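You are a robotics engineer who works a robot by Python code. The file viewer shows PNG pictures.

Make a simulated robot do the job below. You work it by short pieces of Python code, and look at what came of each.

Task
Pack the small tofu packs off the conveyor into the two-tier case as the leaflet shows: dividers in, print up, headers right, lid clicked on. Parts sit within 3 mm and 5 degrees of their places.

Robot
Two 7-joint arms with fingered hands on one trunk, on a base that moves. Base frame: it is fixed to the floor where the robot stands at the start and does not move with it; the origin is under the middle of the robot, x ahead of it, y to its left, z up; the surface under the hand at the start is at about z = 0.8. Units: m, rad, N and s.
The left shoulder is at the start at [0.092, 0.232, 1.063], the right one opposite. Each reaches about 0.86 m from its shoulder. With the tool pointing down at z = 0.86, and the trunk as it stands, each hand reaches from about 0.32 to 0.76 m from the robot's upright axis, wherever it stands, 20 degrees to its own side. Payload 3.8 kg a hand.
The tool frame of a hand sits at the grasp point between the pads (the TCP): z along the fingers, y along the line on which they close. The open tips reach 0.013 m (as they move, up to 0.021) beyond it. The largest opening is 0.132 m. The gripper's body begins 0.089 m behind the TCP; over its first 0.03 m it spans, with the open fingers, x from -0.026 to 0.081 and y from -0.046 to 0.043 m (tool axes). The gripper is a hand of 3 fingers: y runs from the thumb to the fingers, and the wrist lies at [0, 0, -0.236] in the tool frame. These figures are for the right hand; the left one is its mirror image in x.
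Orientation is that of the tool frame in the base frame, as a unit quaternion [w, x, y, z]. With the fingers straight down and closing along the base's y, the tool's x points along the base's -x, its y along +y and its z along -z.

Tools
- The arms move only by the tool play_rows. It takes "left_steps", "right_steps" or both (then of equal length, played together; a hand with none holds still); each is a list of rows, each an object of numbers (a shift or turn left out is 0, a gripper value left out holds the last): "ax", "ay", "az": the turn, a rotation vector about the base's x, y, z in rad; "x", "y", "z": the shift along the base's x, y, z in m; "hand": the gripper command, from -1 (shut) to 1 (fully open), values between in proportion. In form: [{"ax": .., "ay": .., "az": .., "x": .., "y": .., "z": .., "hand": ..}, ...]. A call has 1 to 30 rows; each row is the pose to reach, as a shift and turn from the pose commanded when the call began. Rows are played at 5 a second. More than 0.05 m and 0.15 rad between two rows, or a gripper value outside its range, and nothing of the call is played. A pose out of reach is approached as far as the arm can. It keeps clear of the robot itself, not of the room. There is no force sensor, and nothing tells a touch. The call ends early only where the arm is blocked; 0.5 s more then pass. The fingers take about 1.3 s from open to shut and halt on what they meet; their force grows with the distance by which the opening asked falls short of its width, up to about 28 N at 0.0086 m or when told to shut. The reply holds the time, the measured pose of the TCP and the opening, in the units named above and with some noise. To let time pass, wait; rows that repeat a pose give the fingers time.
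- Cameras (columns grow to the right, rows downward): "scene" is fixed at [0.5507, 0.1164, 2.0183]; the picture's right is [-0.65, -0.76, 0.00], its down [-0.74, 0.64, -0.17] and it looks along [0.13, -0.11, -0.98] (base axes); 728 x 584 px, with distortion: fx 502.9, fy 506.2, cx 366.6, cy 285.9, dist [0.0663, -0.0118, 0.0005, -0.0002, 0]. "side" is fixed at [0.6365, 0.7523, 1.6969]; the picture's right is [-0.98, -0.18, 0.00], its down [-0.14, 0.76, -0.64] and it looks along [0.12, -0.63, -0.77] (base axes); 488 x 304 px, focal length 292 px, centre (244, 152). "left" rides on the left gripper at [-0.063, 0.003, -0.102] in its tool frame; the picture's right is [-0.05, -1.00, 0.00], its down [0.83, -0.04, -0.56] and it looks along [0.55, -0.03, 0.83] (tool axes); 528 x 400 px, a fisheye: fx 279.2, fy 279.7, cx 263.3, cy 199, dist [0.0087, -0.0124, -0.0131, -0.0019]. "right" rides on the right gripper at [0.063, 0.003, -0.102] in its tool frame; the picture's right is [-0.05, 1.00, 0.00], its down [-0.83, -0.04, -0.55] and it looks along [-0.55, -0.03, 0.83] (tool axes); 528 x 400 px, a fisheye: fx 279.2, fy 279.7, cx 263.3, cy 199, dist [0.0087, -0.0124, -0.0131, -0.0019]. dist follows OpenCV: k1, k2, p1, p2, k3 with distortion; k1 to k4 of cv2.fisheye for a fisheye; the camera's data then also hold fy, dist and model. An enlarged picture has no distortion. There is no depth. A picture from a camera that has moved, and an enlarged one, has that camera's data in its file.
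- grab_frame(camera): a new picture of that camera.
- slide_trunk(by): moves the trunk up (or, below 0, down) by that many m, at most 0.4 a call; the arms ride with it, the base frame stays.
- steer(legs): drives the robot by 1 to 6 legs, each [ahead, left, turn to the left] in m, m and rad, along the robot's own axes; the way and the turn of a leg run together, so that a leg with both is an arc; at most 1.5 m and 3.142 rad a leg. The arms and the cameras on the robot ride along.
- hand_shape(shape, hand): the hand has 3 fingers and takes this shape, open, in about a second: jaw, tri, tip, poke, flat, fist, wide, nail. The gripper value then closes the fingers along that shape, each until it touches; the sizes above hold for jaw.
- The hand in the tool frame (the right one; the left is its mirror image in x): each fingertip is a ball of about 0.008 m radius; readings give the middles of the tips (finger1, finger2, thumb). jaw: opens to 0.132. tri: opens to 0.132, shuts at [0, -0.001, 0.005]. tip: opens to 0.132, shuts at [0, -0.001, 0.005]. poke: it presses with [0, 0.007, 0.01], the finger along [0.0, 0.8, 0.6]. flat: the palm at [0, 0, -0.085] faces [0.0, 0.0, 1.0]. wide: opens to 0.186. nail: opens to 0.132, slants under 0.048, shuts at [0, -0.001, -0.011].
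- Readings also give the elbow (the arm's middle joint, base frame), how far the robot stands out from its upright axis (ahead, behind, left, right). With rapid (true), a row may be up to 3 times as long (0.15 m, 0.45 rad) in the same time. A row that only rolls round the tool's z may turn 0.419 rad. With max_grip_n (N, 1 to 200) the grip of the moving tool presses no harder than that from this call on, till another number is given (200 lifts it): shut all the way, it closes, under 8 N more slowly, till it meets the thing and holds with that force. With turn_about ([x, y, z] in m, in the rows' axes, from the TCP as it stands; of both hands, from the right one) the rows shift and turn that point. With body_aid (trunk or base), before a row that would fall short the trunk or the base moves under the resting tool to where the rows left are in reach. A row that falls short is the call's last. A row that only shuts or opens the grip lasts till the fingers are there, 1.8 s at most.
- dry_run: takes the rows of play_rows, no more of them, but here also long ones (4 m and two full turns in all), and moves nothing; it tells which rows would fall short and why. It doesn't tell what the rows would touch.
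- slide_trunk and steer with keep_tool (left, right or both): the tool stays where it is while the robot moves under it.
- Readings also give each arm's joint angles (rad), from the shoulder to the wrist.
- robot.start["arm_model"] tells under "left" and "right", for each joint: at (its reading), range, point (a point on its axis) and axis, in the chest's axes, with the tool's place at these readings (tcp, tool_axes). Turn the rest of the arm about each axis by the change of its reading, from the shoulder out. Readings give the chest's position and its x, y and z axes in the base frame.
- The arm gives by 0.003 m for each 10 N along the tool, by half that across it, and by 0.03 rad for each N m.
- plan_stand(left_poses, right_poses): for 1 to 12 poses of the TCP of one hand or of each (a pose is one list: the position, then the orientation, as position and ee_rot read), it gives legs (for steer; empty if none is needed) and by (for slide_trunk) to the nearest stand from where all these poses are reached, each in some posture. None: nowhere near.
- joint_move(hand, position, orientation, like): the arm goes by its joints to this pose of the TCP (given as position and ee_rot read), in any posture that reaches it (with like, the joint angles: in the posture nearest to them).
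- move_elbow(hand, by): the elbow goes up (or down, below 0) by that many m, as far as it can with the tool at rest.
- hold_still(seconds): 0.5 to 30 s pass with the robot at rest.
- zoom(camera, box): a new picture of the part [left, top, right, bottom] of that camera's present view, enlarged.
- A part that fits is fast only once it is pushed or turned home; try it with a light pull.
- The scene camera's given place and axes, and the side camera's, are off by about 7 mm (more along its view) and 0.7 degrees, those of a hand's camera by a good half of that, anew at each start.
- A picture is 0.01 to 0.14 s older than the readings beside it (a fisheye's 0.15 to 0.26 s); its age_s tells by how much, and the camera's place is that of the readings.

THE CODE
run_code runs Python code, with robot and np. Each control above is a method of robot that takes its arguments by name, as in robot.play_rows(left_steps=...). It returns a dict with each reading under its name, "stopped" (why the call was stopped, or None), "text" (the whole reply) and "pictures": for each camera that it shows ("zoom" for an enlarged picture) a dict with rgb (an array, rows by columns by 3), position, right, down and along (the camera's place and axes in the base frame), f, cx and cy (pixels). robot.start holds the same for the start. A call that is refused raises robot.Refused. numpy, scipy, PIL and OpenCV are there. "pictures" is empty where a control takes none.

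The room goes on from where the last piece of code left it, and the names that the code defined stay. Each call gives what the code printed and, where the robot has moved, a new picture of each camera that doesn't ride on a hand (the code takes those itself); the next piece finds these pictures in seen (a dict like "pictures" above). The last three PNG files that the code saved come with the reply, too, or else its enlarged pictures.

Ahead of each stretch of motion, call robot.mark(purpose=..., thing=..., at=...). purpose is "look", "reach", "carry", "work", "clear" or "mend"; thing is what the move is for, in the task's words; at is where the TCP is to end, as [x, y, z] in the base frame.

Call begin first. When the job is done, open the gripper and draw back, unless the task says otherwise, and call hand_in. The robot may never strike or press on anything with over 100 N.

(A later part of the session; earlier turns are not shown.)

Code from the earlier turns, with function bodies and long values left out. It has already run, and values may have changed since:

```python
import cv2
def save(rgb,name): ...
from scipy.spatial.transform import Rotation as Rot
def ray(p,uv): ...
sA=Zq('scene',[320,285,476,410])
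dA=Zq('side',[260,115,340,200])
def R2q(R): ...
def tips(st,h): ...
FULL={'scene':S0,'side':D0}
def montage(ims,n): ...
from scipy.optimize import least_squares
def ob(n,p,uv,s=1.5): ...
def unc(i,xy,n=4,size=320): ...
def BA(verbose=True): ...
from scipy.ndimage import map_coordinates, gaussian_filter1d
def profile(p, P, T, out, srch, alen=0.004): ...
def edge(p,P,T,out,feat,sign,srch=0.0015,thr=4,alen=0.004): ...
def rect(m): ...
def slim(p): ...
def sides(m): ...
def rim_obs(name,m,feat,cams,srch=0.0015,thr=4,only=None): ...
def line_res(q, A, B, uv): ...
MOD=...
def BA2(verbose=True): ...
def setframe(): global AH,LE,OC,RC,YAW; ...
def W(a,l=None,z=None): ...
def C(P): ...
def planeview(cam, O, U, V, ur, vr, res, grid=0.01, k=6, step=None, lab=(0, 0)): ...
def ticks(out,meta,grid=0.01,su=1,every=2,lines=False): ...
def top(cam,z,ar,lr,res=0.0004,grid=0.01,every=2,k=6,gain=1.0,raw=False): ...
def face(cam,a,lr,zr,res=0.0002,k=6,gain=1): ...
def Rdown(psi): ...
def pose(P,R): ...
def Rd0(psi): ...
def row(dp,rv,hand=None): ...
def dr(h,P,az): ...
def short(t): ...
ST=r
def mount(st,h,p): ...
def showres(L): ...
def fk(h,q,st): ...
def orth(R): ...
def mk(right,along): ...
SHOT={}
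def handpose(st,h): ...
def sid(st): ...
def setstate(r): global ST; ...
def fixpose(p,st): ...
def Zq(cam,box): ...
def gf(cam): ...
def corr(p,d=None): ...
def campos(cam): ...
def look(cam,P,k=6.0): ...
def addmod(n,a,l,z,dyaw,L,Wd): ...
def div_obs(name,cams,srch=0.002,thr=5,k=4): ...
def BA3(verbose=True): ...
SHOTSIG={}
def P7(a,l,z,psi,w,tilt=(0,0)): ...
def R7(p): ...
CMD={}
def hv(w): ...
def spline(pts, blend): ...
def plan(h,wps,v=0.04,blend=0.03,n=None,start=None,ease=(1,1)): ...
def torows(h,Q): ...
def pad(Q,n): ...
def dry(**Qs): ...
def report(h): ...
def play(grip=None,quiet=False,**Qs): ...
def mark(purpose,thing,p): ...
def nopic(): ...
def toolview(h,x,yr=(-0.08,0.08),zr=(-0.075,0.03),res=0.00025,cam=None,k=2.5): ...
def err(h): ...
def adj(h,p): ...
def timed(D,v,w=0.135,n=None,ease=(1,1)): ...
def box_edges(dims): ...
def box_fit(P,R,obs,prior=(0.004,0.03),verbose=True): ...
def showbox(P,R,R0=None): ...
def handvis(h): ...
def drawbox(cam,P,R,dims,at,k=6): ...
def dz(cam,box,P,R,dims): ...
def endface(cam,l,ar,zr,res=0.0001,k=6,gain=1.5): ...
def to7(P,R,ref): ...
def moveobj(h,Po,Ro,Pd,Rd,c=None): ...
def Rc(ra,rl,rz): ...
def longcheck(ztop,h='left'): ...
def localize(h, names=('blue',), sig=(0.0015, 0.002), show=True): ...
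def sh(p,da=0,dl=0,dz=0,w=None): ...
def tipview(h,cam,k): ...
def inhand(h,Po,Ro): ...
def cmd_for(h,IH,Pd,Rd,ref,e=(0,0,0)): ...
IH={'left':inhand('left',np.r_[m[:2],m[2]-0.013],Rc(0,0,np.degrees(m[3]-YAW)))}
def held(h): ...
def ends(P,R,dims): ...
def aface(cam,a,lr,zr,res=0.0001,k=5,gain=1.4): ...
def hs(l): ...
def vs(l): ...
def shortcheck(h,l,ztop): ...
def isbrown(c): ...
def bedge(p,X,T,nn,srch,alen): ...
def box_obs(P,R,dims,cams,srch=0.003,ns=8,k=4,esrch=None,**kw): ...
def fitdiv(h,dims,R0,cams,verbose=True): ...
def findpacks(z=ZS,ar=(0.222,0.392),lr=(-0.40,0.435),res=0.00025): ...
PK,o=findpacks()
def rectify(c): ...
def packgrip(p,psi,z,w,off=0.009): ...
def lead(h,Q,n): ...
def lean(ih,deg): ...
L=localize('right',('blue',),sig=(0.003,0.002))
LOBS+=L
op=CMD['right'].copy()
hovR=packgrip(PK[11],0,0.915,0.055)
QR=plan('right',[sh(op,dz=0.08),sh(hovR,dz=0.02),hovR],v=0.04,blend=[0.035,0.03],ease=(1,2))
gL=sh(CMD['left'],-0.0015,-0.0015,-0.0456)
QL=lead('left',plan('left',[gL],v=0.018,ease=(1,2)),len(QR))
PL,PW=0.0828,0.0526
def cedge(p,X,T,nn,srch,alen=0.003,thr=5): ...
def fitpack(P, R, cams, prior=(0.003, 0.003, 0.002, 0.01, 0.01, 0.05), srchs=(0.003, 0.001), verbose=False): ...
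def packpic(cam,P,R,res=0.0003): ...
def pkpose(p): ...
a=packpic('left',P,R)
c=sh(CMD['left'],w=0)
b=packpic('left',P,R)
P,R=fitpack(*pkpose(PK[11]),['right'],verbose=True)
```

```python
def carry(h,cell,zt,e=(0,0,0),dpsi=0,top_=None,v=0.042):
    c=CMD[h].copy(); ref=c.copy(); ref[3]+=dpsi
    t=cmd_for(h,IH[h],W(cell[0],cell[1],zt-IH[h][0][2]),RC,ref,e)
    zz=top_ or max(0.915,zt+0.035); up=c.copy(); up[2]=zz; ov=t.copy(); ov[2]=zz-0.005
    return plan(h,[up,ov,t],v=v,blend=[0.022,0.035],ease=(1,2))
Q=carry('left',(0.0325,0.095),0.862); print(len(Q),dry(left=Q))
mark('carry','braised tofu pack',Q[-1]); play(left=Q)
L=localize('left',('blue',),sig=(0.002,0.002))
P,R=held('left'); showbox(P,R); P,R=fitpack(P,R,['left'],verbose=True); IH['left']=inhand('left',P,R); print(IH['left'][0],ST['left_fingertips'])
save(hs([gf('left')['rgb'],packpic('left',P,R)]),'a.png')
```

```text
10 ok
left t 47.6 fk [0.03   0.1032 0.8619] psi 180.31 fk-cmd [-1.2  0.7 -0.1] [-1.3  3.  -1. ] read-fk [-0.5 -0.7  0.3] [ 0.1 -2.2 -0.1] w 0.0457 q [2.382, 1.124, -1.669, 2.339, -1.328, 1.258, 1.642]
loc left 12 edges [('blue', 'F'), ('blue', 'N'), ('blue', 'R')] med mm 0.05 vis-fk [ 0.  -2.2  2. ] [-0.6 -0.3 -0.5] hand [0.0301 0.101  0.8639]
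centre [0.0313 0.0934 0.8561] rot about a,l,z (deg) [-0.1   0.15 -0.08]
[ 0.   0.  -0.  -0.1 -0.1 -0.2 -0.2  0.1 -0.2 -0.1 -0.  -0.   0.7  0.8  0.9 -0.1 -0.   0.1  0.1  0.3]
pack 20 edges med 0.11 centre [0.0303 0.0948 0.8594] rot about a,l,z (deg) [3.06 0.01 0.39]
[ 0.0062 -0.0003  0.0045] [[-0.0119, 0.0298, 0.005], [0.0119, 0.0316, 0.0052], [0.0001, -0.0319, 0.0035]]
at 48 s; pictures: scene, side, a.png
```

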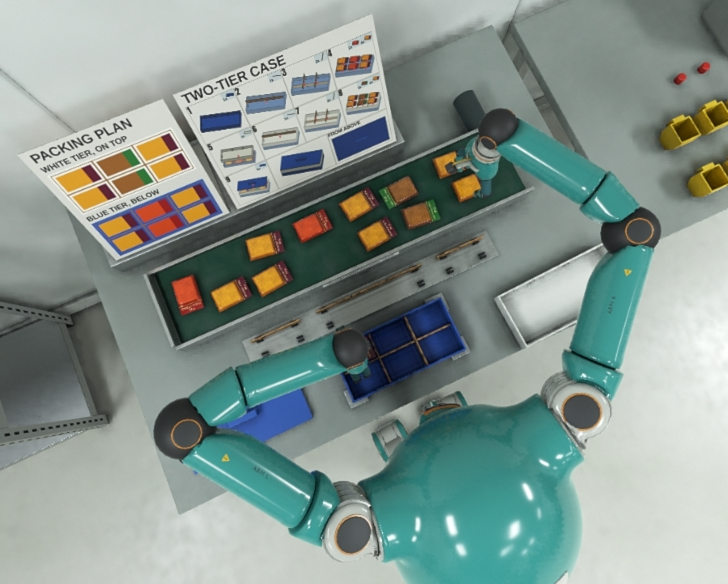

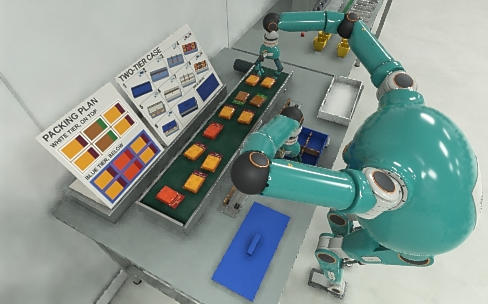

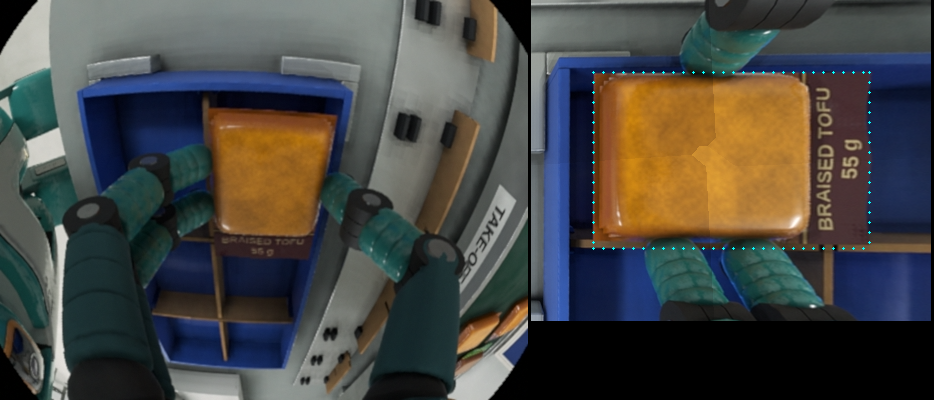

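```python
P2,R2=fitpack(P,R,['left'],prior=(0.004,0.004,0.005,0.2,0.2,0.05),srchs=(0.004,0.002,0.001),verbose=True); print(inhand('left',P2,R2)[0])
save(hs([Zq('left',[170,85,370,285])['rgb'],packpic('left',P2,R2,0.0002)]),'a.png')
z=look('side',P2); save(z['rgb'],'b.png')
```

```text
[-0.  -0.  -0.  -0.  -0.  -0.1 -0.1  0.1 -0.3 -0.1 -0.1 -0.1  0.5  0.7  0.8 -0.1 -0.1  0.1  0.1  0.2]
pack 20 edges med 0.11 centre [0.0302 0.0948 0.8595] rot about a,l,z (deg) [ 3.16 -0.51  0.34]
[ 0.0062 -0.0002  0.0045]
at 48 s; pictures: a.png, b.png
```

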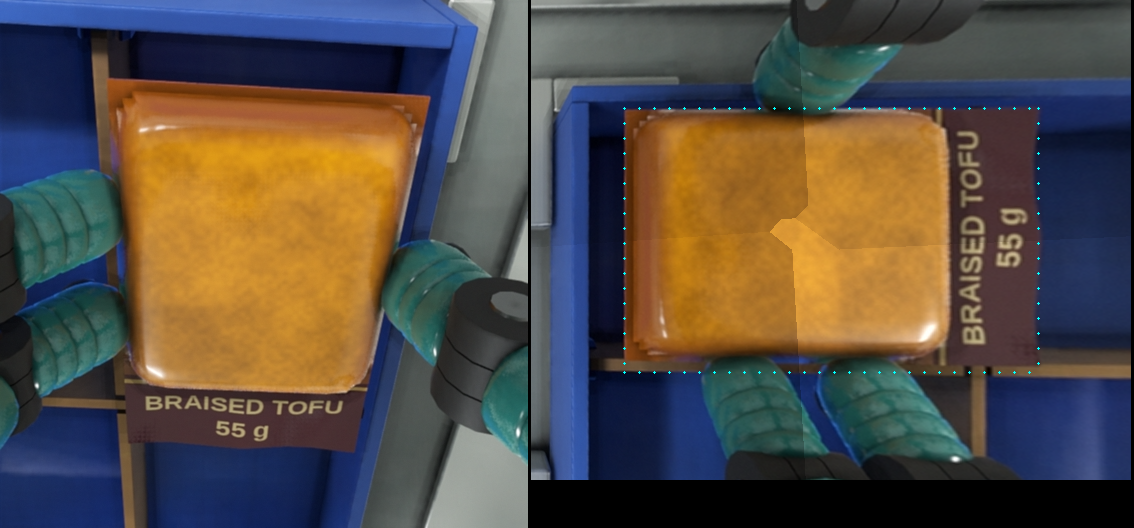

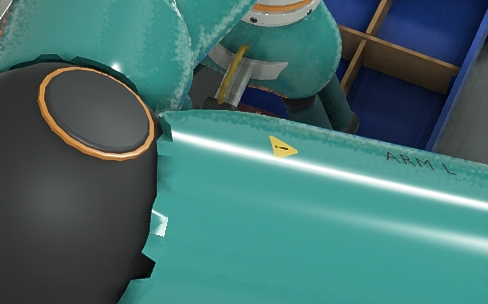

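```python
Ph,Rh=handvis('left'); P=Ph+Rh@np.array([0.0076,-0.0012,0.0078]); R=Rc(-0.1,0.15,-0.08)
P,R=fitpack(P,R,['left'],srchs=(0.0008,0.0006),verbose=True); IH['left']=inhand('left',P,R); print(IH['left'][0])
save(packpic('left',P,R,0.0002),'a.png')
```

```text
[-0.1 -0.1 -0.   0.   0.1 -0.1 -0.1  0.2 -0.2 -0.   0.4 -0.4 -0.9  0.1  0.1  0.   0.   0.  -0.1  0.1]
pack 20 edges med 0.08 centre [0.0315 0.0932 0.8557] rot about a,l,z (deg) [ 0.35  0.2  -0.22]
[ 0.0078 -0.0014  0.0082]
at 48 s; pictures: a.png
```

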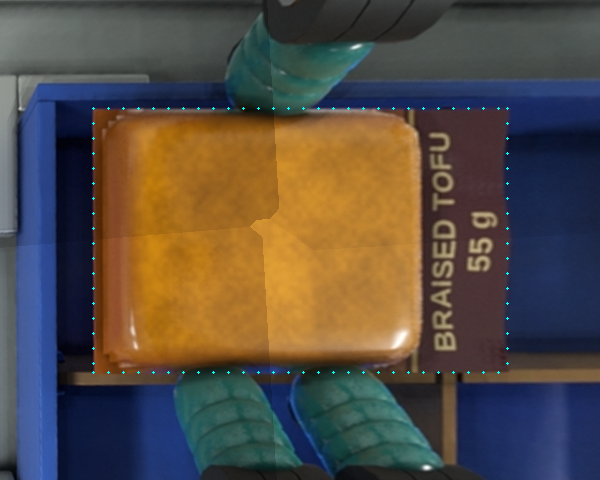

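```python
def place(h,P,R,cell,zt,floor,w=0.058,thing='braised tofu pack'):
    Ph,_=handvis(h); yaw=Rot.from_matrix(RC.T@R).as_rotvec()[2]
    t=moveobj(h,P,RC@Rot.from_rotvec([0,0,yaw]).as_matrix(),W(cell[0],cell[1],P[2]+zt-Ph[2]),RC); c=CMD[h]
    Q=np.array([c+(t-c)*0.75,t,sh(t,w=w)])
    mark('carry',thing,t); play(**{h:Q})
Ph,Rh=handvis('left')
place('left',P,R,(0.0325,0.095),0.8575,0.8093)
L=localize('left',('blue',),sig=(0.002,0.002)); print(ST['left_fingertips'])
save(hs([gf('left')['rgb'],top('left',0.8193,(-0.01,0.075),(0.035,0.15),0.0002,0.005,2,k=2.5)]),'a.png')
```

```text
left t 49.0 fk [0.0325 0.1047 0.856 ] psi 180.53 fk-cmd [0.3 0.3 0.4] [-2.3  0.7  3.1] read-fk [-0.2 -0.1  1.1] [ 2.3  1.7 -0.8] w 0.0564 q [2.368, 1.124, -1.677, 2.337, -1.349, 1.251, 1.648]
loc left 13 edges [('blue', 'F'), ('blue', 'N'), ('blue', 'R')] med mm 0.02 vis-fk [ 0.4 -0.1 -1.3] [ 0.3 -0.4 -0.9] hand [0.0328 0.1046 0.8547]
[[-0.0122, 0.0356, 0.0051], [0.0121, 0.0368, 0.005], [0.0006, -0.0386, 0.0048]]
at 49 s; pictures: scene, side, a.png
```

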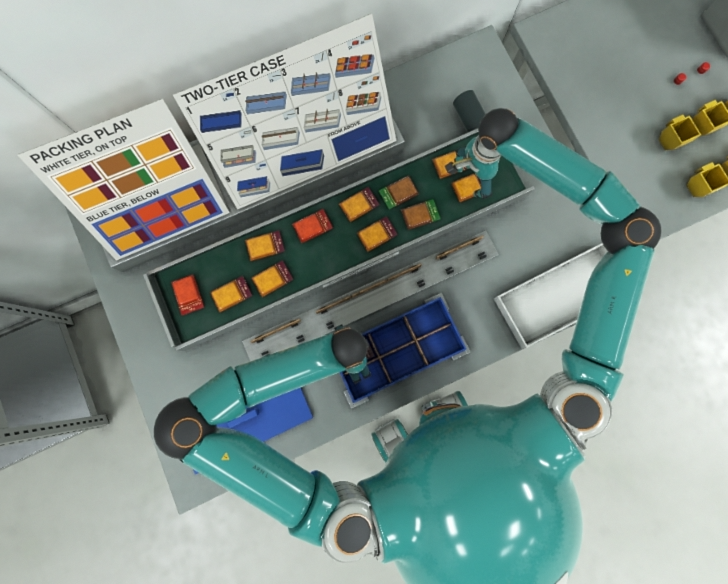

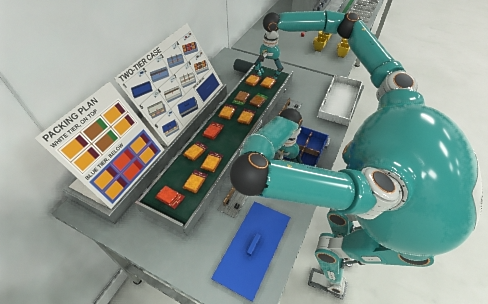

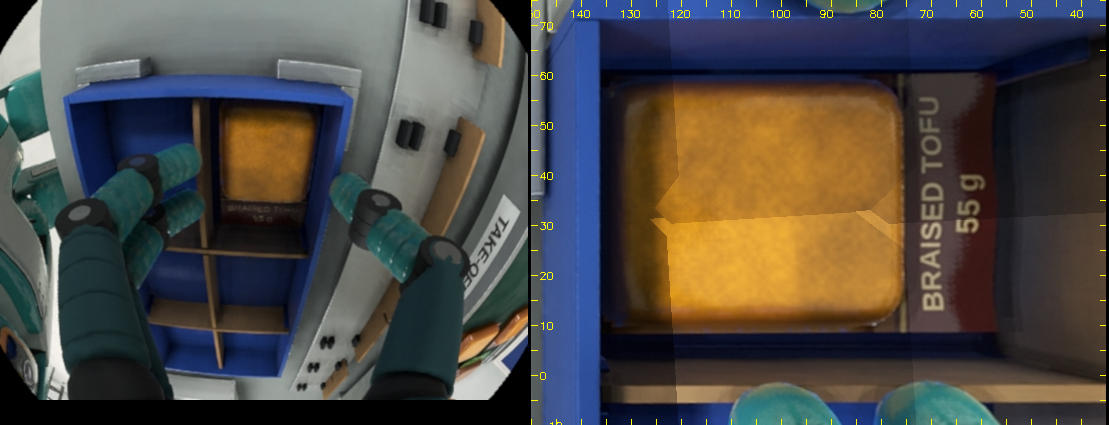

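```python
c=CMD['left'].copy()
a0=sh(c,0.001,0.002,0.003,w=0)
Q=np.array([sh(c,0,0,0.003),a0,a0,sh(a0,dz=-0.009),sh(a0,dz=-0.0145),sh(a0,dz=-0.0172),sh(a0,-0.001,-0.0012,-0.0172),sh(a0,-0.002,-0.0024,-0.0172),sh(a0,-0.002,-0.0024,-0.0172)])
mark('mend','braised tofu pack',Q[-1]); play(left=Q)
L=localize('left',('blue',),sig=(0.002,0.002)); print(ST['left_fingertips'])
save(hs([gf('left')['rgb'],top('left',0.8193,(-0.01,0.075),(0.035,0.15),0.0002,0.005,2,k=2.5,gain=1.4)]),'a.png')
```

```text
left t 51.3 fk [0.0342 0.1058 0.8506] psi 180.53 fk-cmd [3.  1.8 9.2] [ -0.7 -35.1   9.9] read-fk [-0.1 -0.5  0.7] [-0.9  1.5 -2. ] w 0.023 q [2.358, 1.121, -1.681, 2.356, -1.405, 1.248, 1.689]
loc left 13 edges [('blue', 'F'), ('blue', 'N'), ('blue', 'R')] med mm 0.02 vis-fk [ 2.  -0.3 -1.1] [ 0.1 -0.6 -2. ] hand [0.0362 0.1055 0.8495]
[[-0.0122, 0.0085, 0.0059], [0.0117, 0.0079, 0.0064], [-0.0001, -0.0289, 0.0024]]
at 60 s; pictures: scene, side, a.png
```

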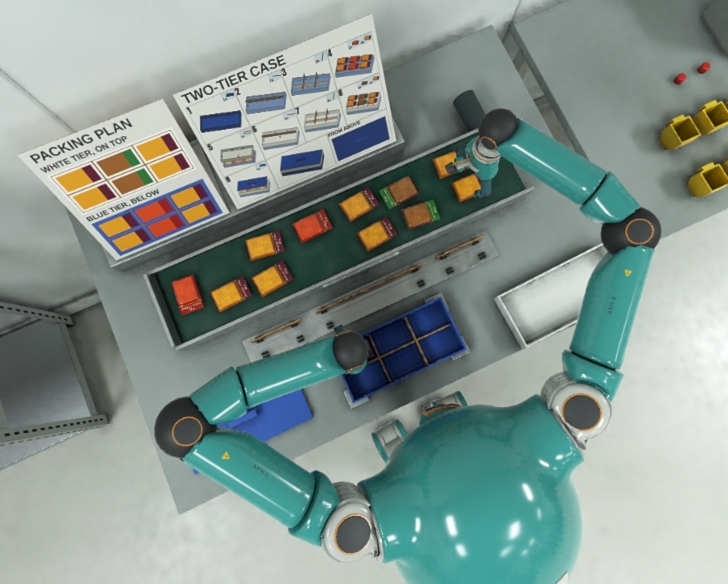

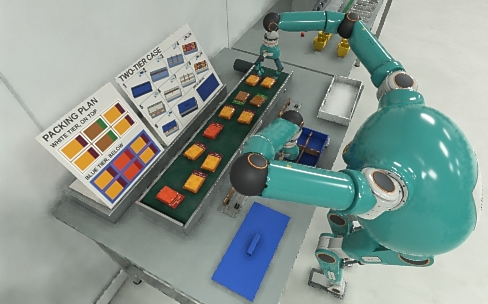

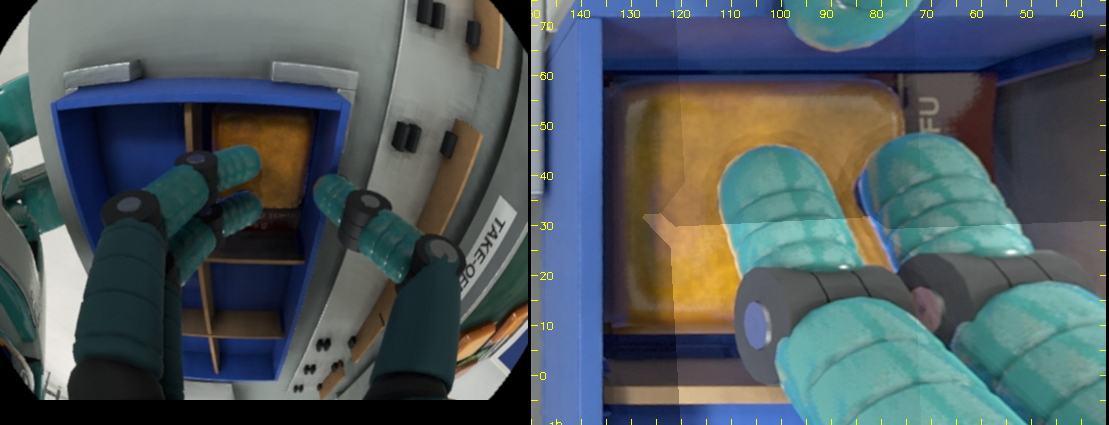

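```python
c=CMD['left'].copy(); a1=sh(a0,dz=0.001)
mark('mend','braised tofu pack',a1)
play(left=np.array([sh(c,dz=0.009),a1,a1,a1]),grip=12)
L=localize('left',('blue',),sig=(0.002,0.002)); print(ST['left_fingertips'])
save(hs([gf('left')['rgb'],top('left',0.8193,(-0.01,0.075),(0.035,0.15),0.0002,0.005,2,k=2.5,gain=1.4)]),'a.png')
new=rim_obs('blue',MOD['blue'],'blue',['scene'],0.002); showres(new)
```

```text
left t 61.4 fk [0.0353 0.105  0.861 ] psi 180.53 fk-cmd [ 2.1 -1.4  1.4] [-1.9 -6.   2.1] read-fk [ 0.7  0.9 -1.1] [ 0.4 -0.4  1.8] w 0.0182 q [2.4, 1.134, -1.688, 2.337, -1.333, 1.25, 1.637]
loc left 9 edges [('blue', 'F'), ('blue', 'N')] med mm 0.03 vis-fk [ 0.  -2.2 -4. ] [-0.7 -0.   0.5] hand [0.0354 0.1029 0.8569]
[[-0.0122, -0.0014, 0.0019], [0.0117, -0.002, 0.0019], [0.0, -0.0284, 0.0026]]
('blue', 'scene', 'F') [-1.5 -1.4 -1.5 -1.5 -1.5]
('blue', 'scene', 'R') [0.9 0.6 0.4 0.2]
('blue', 'scene', 'N') [1.8 1.8 1.8 1.7 1.8 1.7 1.8]
('blue', 'scene', 'L') [-0.1 -0.1]
at 75 s; pictures: scene, side, a.png
```

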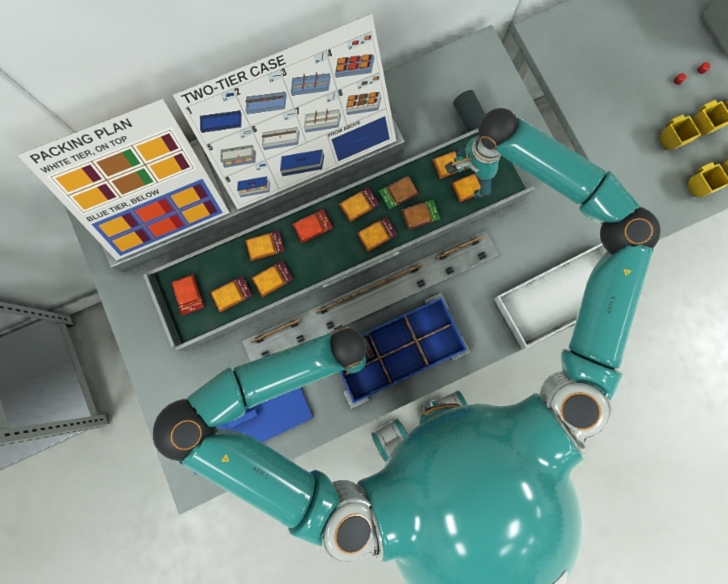

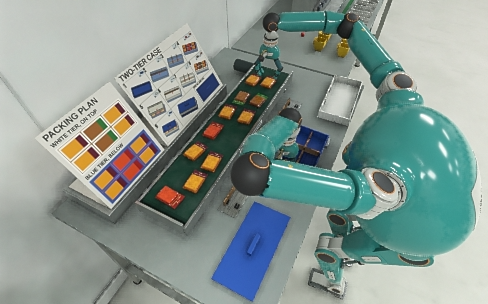

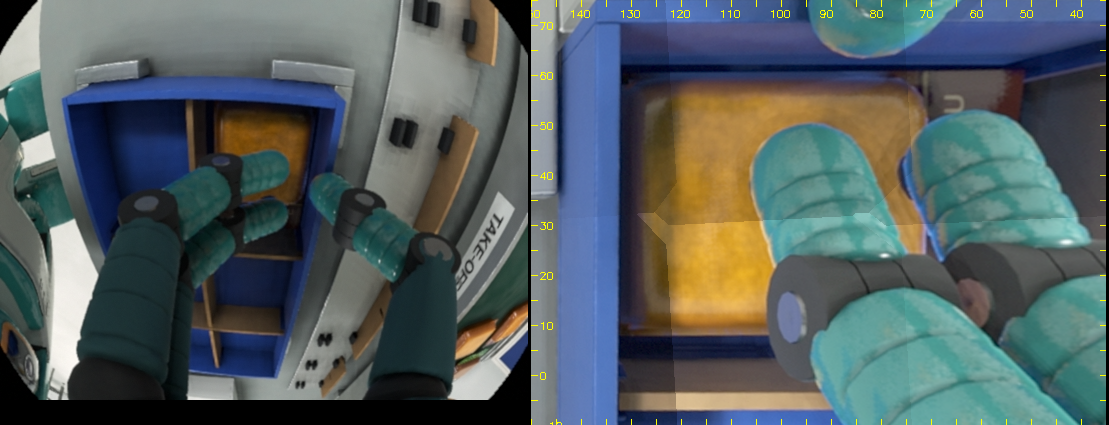

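```python
a2=sh(CMD['left'],-0.0015,0,0.007,w=0.024)
mark('mend','braised tofu pack',a2)
play(left=np.array([a2]*5))
print(ST['left_fingertips'])
save(gf('left')['rgb'],'a.png')
```

```text
left t 77.1 fk [0.0355 0.1052 0.8676] psi 180.53 fk-cmd [ 3.8 -1.2  1. ] [-1.6 -6.7  1.3] read-fk [-0.8 -0.1 -1.5] [-1.1 -1.4  1. ] w 0.0253 q [2.41, 1.14, -1.676, 2.335, -1.314, 1.262, 1.63]
[[-0.0119, 0.0199, 0.005], [0.0113, 0.0203, 0.0058], [0.0, -0.0259, 0.0052]]
at 77 s; pictures: scene, side, a.png
```

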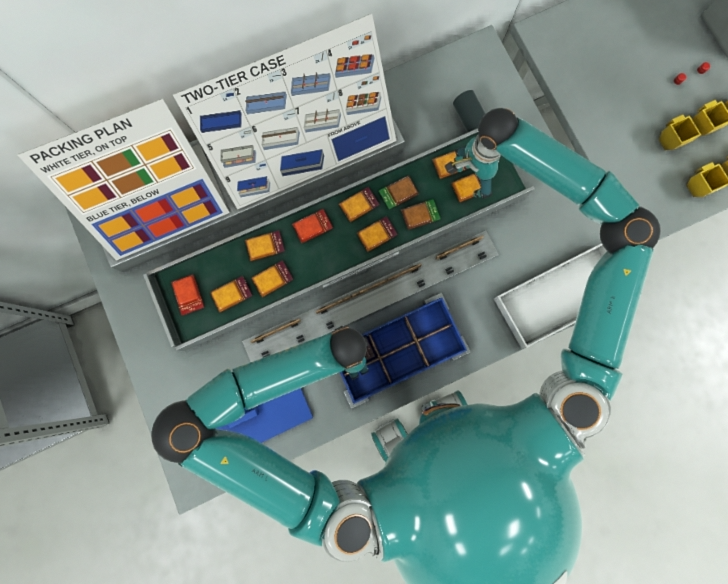

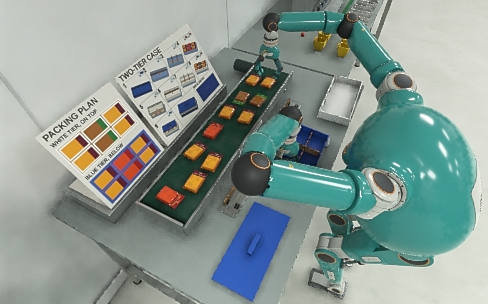

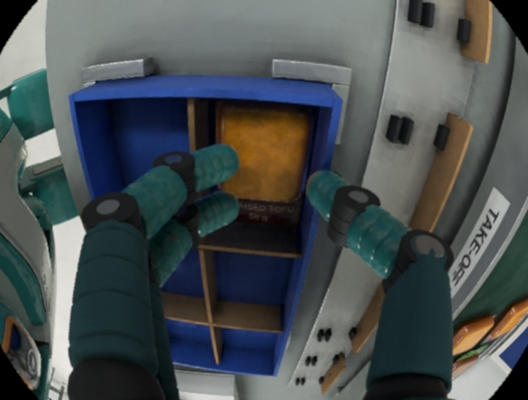

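```python
BA3()
def refit(name,feat,cams=('scene',),srch=0.003,fixz=True,show=True):
    for s in(srch,0.001):
        L=rim_obs(name,MOD[name],feat,list(cams),s); m0=MOD[name].copy()
        def mm(x): m=m0.copy(); m[[0,1,3]]+=x[:3]; m[2]+=x[3]; return m
        q=least_squares(lambda x:np.r_[[line_res(corr(p),*sides(mm(x))[k][:2],uv)/0.0002 for n,k,p,uv,g in L],x/np.array([.005,.005,.02,1e-6 if fixz else 0.003])],np.zeros(4),x_scale=0.001,loss='soft_l1'); MOD[name]=mm(q.x)
    if show: print(name,len(L),sorted({(o[2]['cam'],o[1]) for o in L}),C(MOD[name][:3]),'yaw %.2f'%np.degrees(MOD[name][3]-YAW),'med %.2f'%(np.median(np.abs(q.fun[:len(L)]))*.2))
MOD['blue0']=MOD['blue'].copy()
refit('blue','blue',('scene','side')); setframe()
L=localize('left',('blue',),sig=(0.003,0.003)); report('left')
save(hs([top('left',0.8193,(-0.01,0.075),(0.035,0.15),0.0002,0.005,2,k=2.5,gain=1.4),top('scene',0.8427,(-0.09,0.09),(-0.17,0.17),0.0005)]),'a.png')
```

```text
scene [ -6.1829   0.2149  -8.8541  -4.1347  -4.0671 -10.0129] sd [2.1 2.7 1.9 2.3 1.8 1.3]
side [ 1.379   1.8872 -3.9625 -6.5031  1.2254 -4.0162] sd [1.6 1.4 1.9 1.2 1.4 1.4]
left [-1.6743 -0.4086  0.6651 -2.2327 -4.878  -0.9201] sd [0.6 0.9 1.3 1.  1.2 1.3]
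right [ 3.3787  4.028  -3.9454  5.9284 -2.3325 -1.2316] sd [0.7 1.  1.4 1.5 1.  1.3]
blue [ 0.5532  0.0216  0.843  -0.293   0.2907  0.1353] -16.786368669947528 sd [0.0005 0.0005 0.0016 0.0014 0.0004 0.0002]
white [ 0.0315 -0.3934  0.8429] 1.5 [0.2906 0.1353]
long1 [0.1606 0.0002 0.8307] -0.02 [0.2803 0.003 ]
long2 [0.1392 0.1463 0.8308] -0.82 [0.2803 0.0031]
sRF [ 0.1603 -0.2453  0.8309] -0.25 [0.1264 0.0031]
sRN [ 0.1201 -0.2454  0.8309] -0.0 [0.1264 0.0031]
sLF [0.1607 0.2454 0.8308] 0.1 [0.1265 0.003 ]
sLN [0.1206 0.2453 0.8309] -0.22 [0.1267 0.003 ]
white2 [-0.0493 -0.4153  0.8431] 2.15 [0.2903 0.1352]
('right', 0.0) [ 0.1  0.4  0.1  0.7 -0.   0.2]
('right', 2.3) [-0.2 -0.1 -0.7 -0.3 -0.2 -0.1]
('right', 27.3) [ 1.3 -0.4  0.7 -0.1 -0.2 -0.3]
('right', 32.0) [ 1.  -1.9  0.9 -0.3 -0.3  0.1]
('right', 37.0) [ 0.2 -0.2  0.9 -0.5  0.8 -0.6]
('right', 39.2) [ 0.9 -0.   0.9 -0.1  1.3 -0.1]
rms mm 0.09935344943762905 max 1.0728796110977405
blue 22 [('scene', 'F'), ('scene', 'L'), ('scene', 'N'), ('scene', 'R'), ('side', 'F'), ('side', 'R')] [-0.0026 -0.0007  0.843 ] yaw -0.10 med 0.29
loc left 3 edges [('blue', 'N'), ('blue', 'R')] med mm 0.03 vis-fk [-0.5  0.6 -1. ] [ 0.2 -0.  -0.3] hand [0.0376 0.1065 0.8666]
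left t 77.1 fk [0.0381 0.1059 0.8676] psi 180.65 fk-cmd [ 3.8 -1.2  1. ] [-1.6 -6.7  1.3] read-fk [-0.8 -0.1 -1.5] [-1.1 -1.4  1. ] w 0.0253 q [2.41, 1.14, -1.676, 2.335, -1.314, 1.262, 1.63]
at 77 s; pictures: a.png
```

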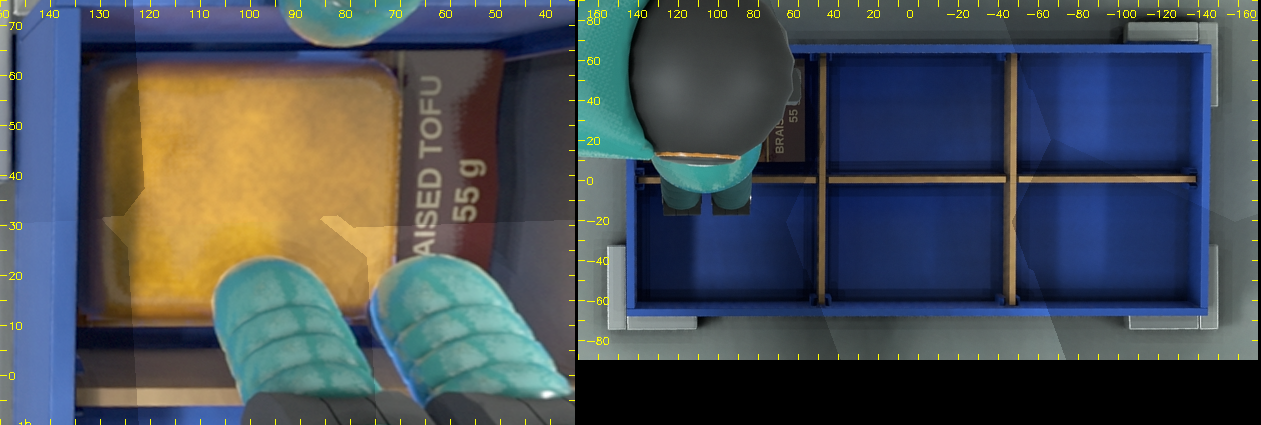

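```python
MOD['blue']=MOD['blue0'].copy(); setframe(); SHOT[('left',sid(ST))]=np.zeros(6)
def fit6(name,feat,cams,srchs=(0.005,0.002,0.001),P=None,R=None,dims=None,only=None,prior=(0.01,0.1),show=True,thr=4):
    m=MOD[name]; L_,W_=dims or m[4:6]
    if P is None: P=m[:3].copy(); R=Rot.from_rotvec([0,0,m[3]]).as_matrix()
    P0,R0=P.copy(),R.copy()
    E={'F':(np.array([W_/2,0,0]),1,L_),'N':(np.array([-W_/2,0,0]),1,L_),'L':(np.array([0,L_/2,0]),0,W_),'R':(np.array([0,-L_/2,0]),0,W_)}
    for s in srchs:
        obs=[]
        for cam in cams:
            o=campos(cam)
            for k,(mm,ax,ln) in E.items():
                n=R@mm/np.linalg.norm(mm)
                if (o-P-R@mm)@n>0.002 or (only and (cam,k) not in only): continue
                for t in np.linspace(-.45,.45,8 if ax==1 else 4):
                    X=P+R@mm+R[:,ax]*t*ln; p=look(cam,X,6 if cam in FULL else 4)
                    if p is None: continue
                    e=edge(p,X,R[:,ax],n,feat,-1,s,thr)
                    if e is not None: q=corr(p); obs.append((cam,k,ax,mm,q['position'],ray(q,e[0])[0],n))
        def res(x):
            Rr=R0@Rot.from_rotvec(x[3:]).as_matrix(); r=[]
            for cam,k,ax,mm,o,d,nn in obs:
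                n=np.cross(d,Rr[:,ax]); n/=np.linalg.norm(n); n*=np.sign(n@nn); r.append((o-(P0+x[:3]+Rr@mm))@n/0.0003)
            return np.r_[r,x[:3]/prior[0],x[3:]/prior[1]]
        q=least_squares(res,np.zeros(6),x_scale=0.001,loss='soft_l1'); P,R=P0+q.x[:3],R0@Rot.from_rotvec(q.x[3:]).as_matrix()
    if show:
        G={}
        for o,e in zip(obs,q.fun): G.setdefault(o[:2],[]).append(round(e*.3,1))
        print('; '.join('%s %s %s'%(k+(np.array(v),)) for k,v in G.items())); print('sd',np.round(np.sqrt(np.diag(np.linalg.inv(q.jac.T@q.jac)))*1000,1)); showbox(P,R)
    return P,R
P,R=fit6('blue','blue',['scene','side','left'])
Ph,Rh=handpose(ST,'left')
save(hs([Zq('left',[280,130,380,230])['rgb'],cv2.resize(look('side',W(0,-0.05,0.84))['rgb'],None,fx=1.5,fy=1.5)]),'a.png')
```

```text
scene N [0.1 0.2 0.1 0.2 0.1 0.1 0.1 0.1]; scene L [-0.4 -0.5]; scene R [ 0.3  0.  -0.4 -0.9]; side F [ 1.2 -1.1]; side N [0.3 0.5 0.4 0.4 0.4]; side R [ 0.5 -0.8 -2.1]; left F [0.7 0.7 0.6 0.7 0.7 0.7 0.6]; left N [-0.2 -0.3]; left R [ 0.8 -0.8]
sd [ 0.2  0.3  0.7  4.1 14.2  1.3]
centre [-0.0031  0.0001  0.8504] rot about a,l,z (deg) [ 0.38 -6.52 -0.06]
at 77 s; pictures: a.png
```

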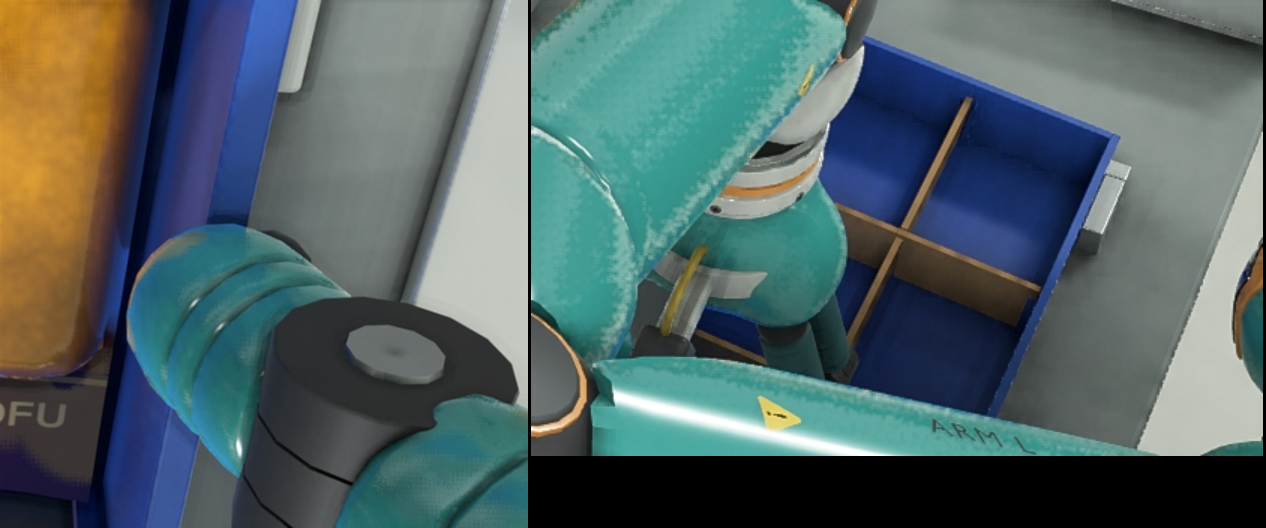

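```python
c=CMD['left'].copy()
Q=np.array([sh(c,0.001,0,-0.002),sh(c,0.002,0,-0.005),sh(c,0.003,0,-0.008),sh(c,0.004,0,-0.0105),sh(c,0.0045,0,-0.0115),sh(c,0.0045,0,-0.0115,w=0.036),sh(c,0.004,0,-0.0115,w=0.056),sh(c,0.003,0,-0.006),sh(c,0.002,0,0.002),sh(c,0.002,0,0.004),sh(c,0.002,0,0.004)])
Q[7:,6]=0.056
mark('mend','blue tier',Q[-1]); play(left=Q); print(ST['left_fingertips'])
P,R=fit6('blue','blue',['scene','side','left'])
save(hs([gf('left')['rgb'],top('scene',0.8427,(-0.09,0.09),(-0.17,0.17),0.0005)]),'a.png')
```

```text
left t 80.8 fk [0.0337 0.1052 0.8722] psi 180.55 fk-cmd [-0.2 -1.1  1.6] [-2.   1.7  2.4] read-fk [-0.7  0.3 -1. ] [ 3.6 -0.5 -0.1] w 0.055 q [2.41, 1.145, -1.662, 2.33, -1.293, 1.274, 1.621]
[[-0.0124, 0.0352, 0.0048], [0.0122, 0.0364, 0.0056], [-0.0008, -0.0373, 0.0039]]
scene F [-0.3 -0.2 -0.2 -0.1 -0.1 -0.2]; scene N [-0.   0.   0.  -0.   0.  -0.  -0.1 -0.1]; scene L [-0.3 -0.3]; scene R [ 0.1  0.1 -0.2 -0.4]; side F [1.7]; side R [ 0.2 -0.5 -1. ]; left F [ 0.1  0.   0.1  0.1  0.1  0.   0.  -0.1]; left N [ 0.1 -0.1]; left R [ 0.9 -0. ]
sd [0.1 0.2 0.2 2.1 4.6 0.9]
centre [-0.0008  0.0001  0.8451] rot about a,l,z (deg) [ 0.38 -1.23  0.01]
at 81 s; pictures: scene, side, a.png
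```

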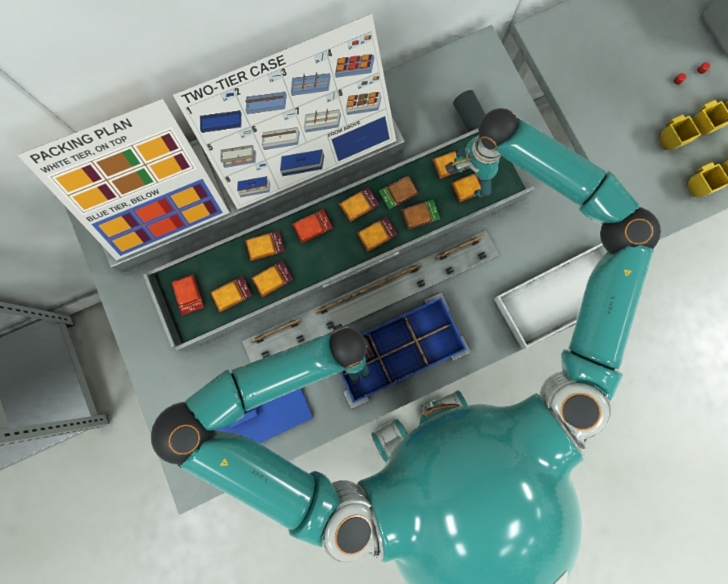

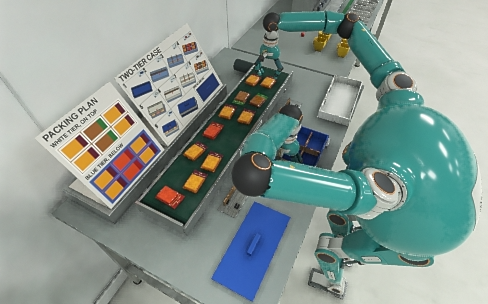

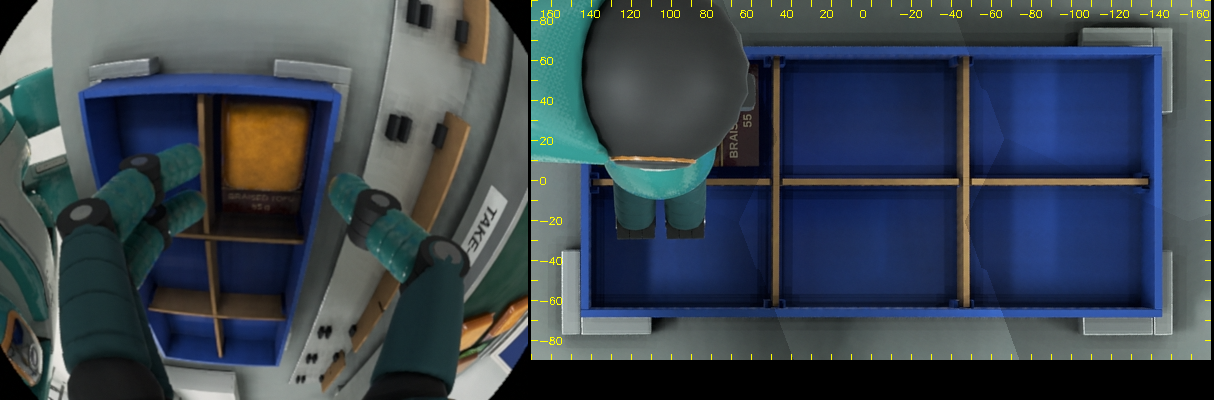

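```python
d1=Zq('side',[260,115,340,200]); s1=Zq('scene',[320,285,476,410])
def ana(a,b):
    ga=a[...,2].astype(float)-a[...,0]; gb=b[...,2].astype(float)-b[...,0]
    return np.clip(np.dstack([ga,gb,gb])*3+40,0,255).astype(np.uint8)
save(hs([cv2.resize(ana(dA['rgb'],d1['rgb'])[10:200,130:380],None,fx=3,fy=3,interpolation=cv2.INTER_CUBIC),ana(sA['rgb'],s1['rgb'])]),'a.png')
L=localize('left',('long1','sLF','sRF'),sig=(0.002,0.002))
P,R=fit6('blue','blue',['scene','side','left'])
```

```text
loc left 10 edges [('long1', 'F'), ('long1', 'R'), ('sLF', 'F'), ('sRF', 'F'), ('sRF', 'R')] med mm 0.04 vis-fk [-0.6  0.8 -2.2] [-0.2  0.3  0.8] hand [0.0331 0.1061 0.87  ]
scene F [ 0.   0.  -0.   0.1  0.   0.1]; scene N [-0.   0.   0.1 -0.1  0.1  0.1  0.  -0.1]; scene L [ 0.  -0.1]; scene R [ 0.   0.1 -0.  -0. ]; side F [0.6 2.4]; side R [ 0.  -0.1 -0.1]; left F [-0.2 -0.2 -0.  -0.  -0.1 -0.  -0.  -0.1]; left N [0.4 0.  0. ]; left R [-1.   0.2  0.1 -0. ]
sd [0.1 0.1 0.2 1.5 3.3 0.8]
centre [-0.0008 -0.      0.843 ] rot about a,l,z (deg) [0.02 0.04 0.  ]
at 81 s; pictures: a.png
```

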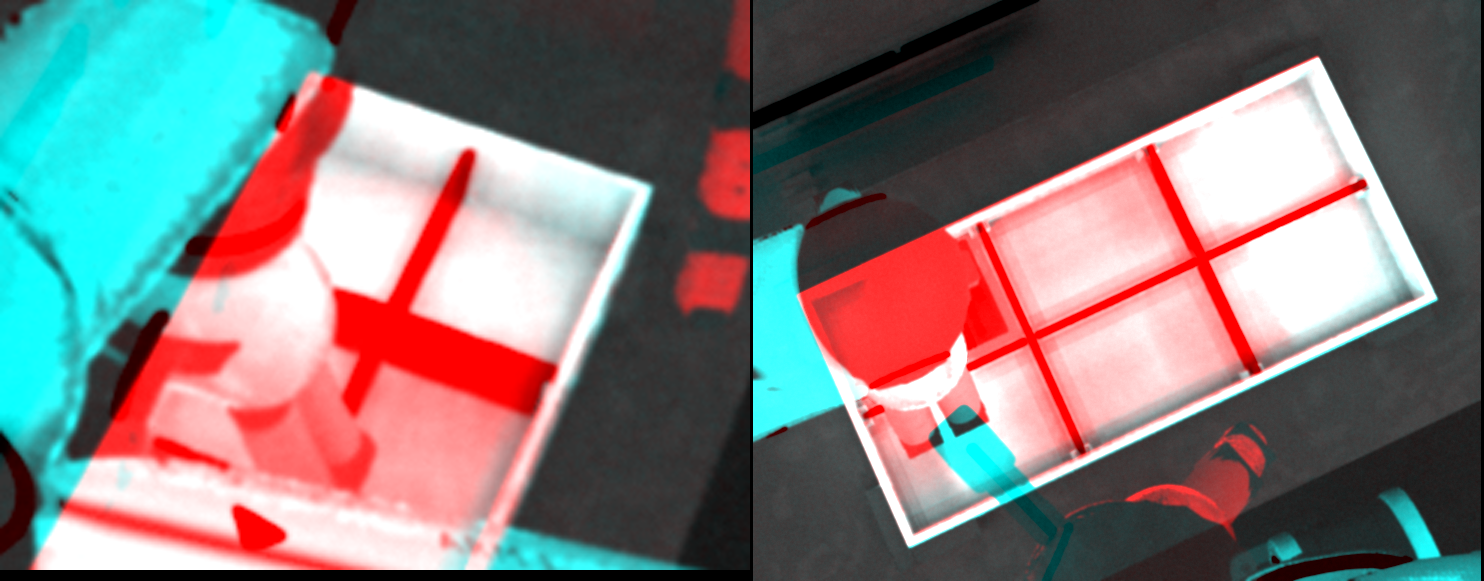

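```python
refit('blue','blue',('scene',)); setframe()
L=localize('left',('blue','long1','sLF','sRF'),sig=(0.002,0.002))
save(hs([top('left',0.8195,(-0.01,0.075),(0.035,0.15),0.0002,0.005,2,k=2.5,gain=1.5),top('scene',0.8195,(-0.01,0.075),(0.035,0.15),0.0002,0.005,2,gain=1.5)]),'a.png')
```

```text
blue 18 [('scene', 'F'), ('scene', 'L'), ('scene', 'N'), ('scene', 'R')] [-0.0008 -0.      0.843 ] yaw 0.00 med 0.03
loc left 24 edges [('blue', 'F'), ('blue', 'N'), ('blue', 'R'), ('long1', 'F'), ('long1', 'R'), ('sLF', 'F'), ('sRF', 'F'), ('sRF', 'R')] med mm 0.04 vis-fk [-0.5  0.3 -2.3] [0.2 0.1 1.3] hand [0.034  0.1056 0.8699]
at 81 s; pictures: a.png
```

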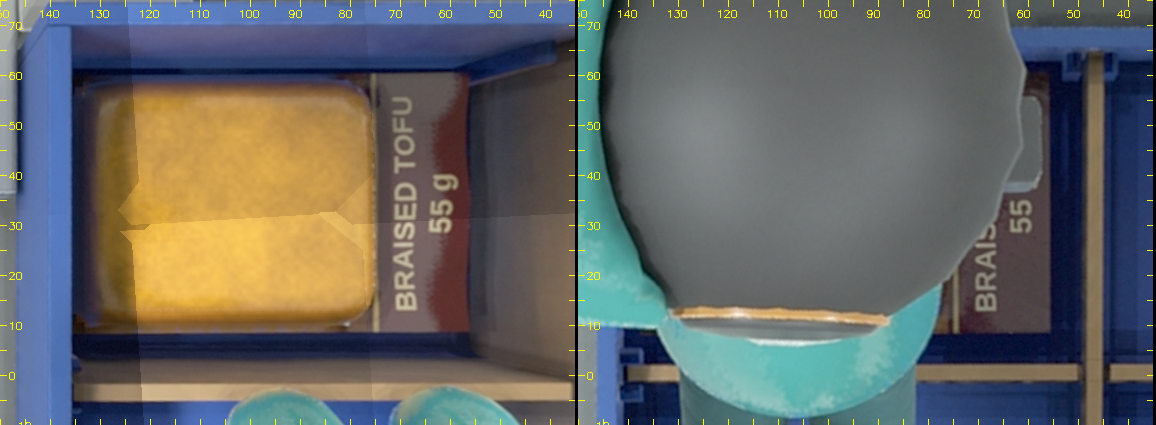

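```python
c=sh(CMD['left'],w=0)
mark('mend','braised tofu pack',sh(c,dz=-0.027)); play(left=[c],grip=28,quiet=True); print(ST['left_fingertips'])
ft=np.array(ST['left_fingertips']); assert np.abs(ft[:,1]).max()<0.012
Q=np.array([sh(c,0,0,-0.008),sh(c,0,0,-0.018),sh(c,0,0,-0.0235),sh(c,0,0,-0.026),sh(c,-0.001,-0.001,-0.026),sh(c,-0.002,-0.002,-0.026),sh(c,-0.002,-0.002,-0.026)])
play(left=Q)
L=localize('left',('blue','long1','sLF','sRF'),sig=(0.002,0.002)); print(ST['left_fingertips'])
save(hs([top('left',0.8195,(-0.01,0.075),(0.035,0.15),0.0002,0.005,2,k=2.5,gain=1.5),top('scene',0.8195,(-0.01,0.075),(0.035,0.15),0.0002,0.005,2,gain=1.5)]),'a.png')
```

```text
[[-0.0117, 0.0025, 0.0052], [0.0119, 0.0035, 0.0036], [-0.0001, -0.0042, 0.0028]]
left t 84.9 fk [0.0337 0.1043 0.8457] psi 180.55 fk-cmd [ 1.  -0.   1.1] [-0.9  1.1  5.2] read-fk [-1.1  0.2 -1.4] [ 2.5  0.1 -2.9] w 0.0 q [2.356, 1.117, -1.691, 2.342, -1.377, 1.239, 1.662]
loc left 18 edges [('blue', 'F'), ('blue', 'N'), ('blue', 'R'), ('long1', 'F'), ('sLF', 'F'), ('sRF', 'F')] med mm 0.06 vis-fk [-1.1  0.7 -2.6] [-0.3  1.  -1. ] hand [0.0326 0.1051 0.8431]
[[-0.0122, 0.0003, 0.0027], [0.0121, 0.0016, 0.003], [0.0001, -0.0002, 0.0018]]
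at 85 s; pictures: scene, side, a.png
```

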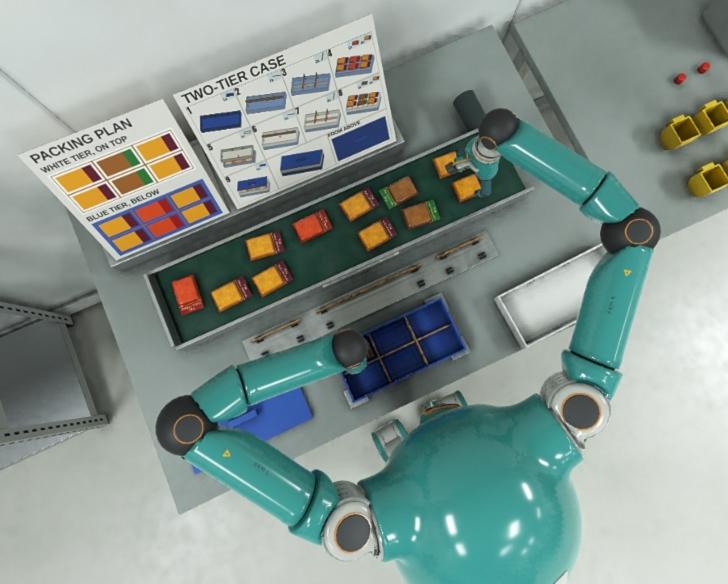

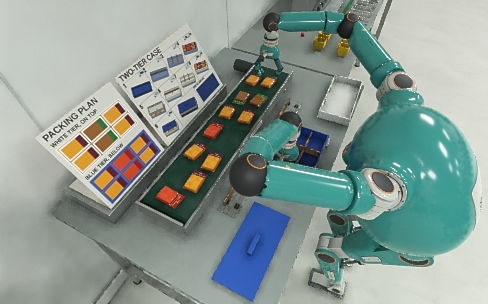

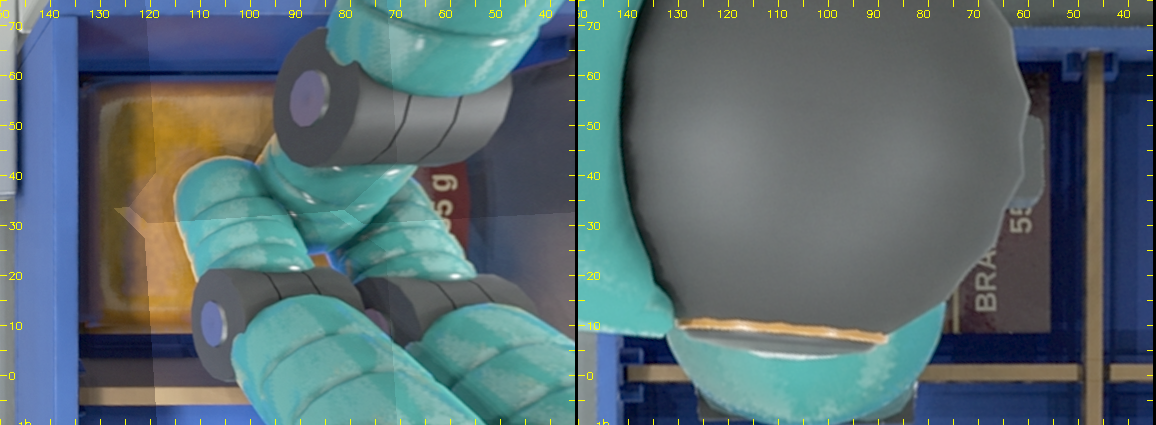

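```python
c=CMD['left'].copy()
Q=np.array([sh(c,0,0,-0.0025),sh(c,0,0,-0.0038),sh(c,-0.001,-0.001,-0.0038),sh(c,-0.0021,-0.0021,-0.0038),sh(c,-0.0021,-0.0021,-0.0038)])
mark('mend','braised tofu pack',Q[-1]); play(left=Q)
L=localize('left',('blue','long1','sLF','sRF'),sig=(0.002,0.002)); print(ST['left_fingertips'])
save(hs([top('left',0.8195,(-0.01,0.075),(0.035,0.15),0.0002,0.005,2,k=2.5,gain=1.5),top('scene',0.8195,(-0.01,0.075),(0.035,0.15),0.0002,0.005,2,gain=1.5)]),'a.png')
```

```text
left t 86.0 fk [0.0305 0.1015 0.8433] psi 180.55 fk-cmd [-0.  -0.7  2.5] [-1.2  0.6  4.3] read-fk [-1.8 -0.5 -0.4] [ 2.8  0.6 -2. ] w 0.0 q [2.353, 1.105, -1.691, 2.349, -1.386, 1.234, 1.681]
loc left 17 edges [('blue', 'F'), ('blue', 'N'), ('blue', 'R'), ('long1', 'F'), ('sRF', 'F')] med mm 0.05 vis-fk [ 0.3 -1.  -2.9] [-0.7  2.3  0.5] hand [0.0308 0.1005 0.8403]
[[-0.0122, 0.0003, 0.0027], [0.0121, 0.0016, 0.003], [0.0001, -0.0002, 0.0018]]
at 86 s; pictures: scene, side, a.png
```

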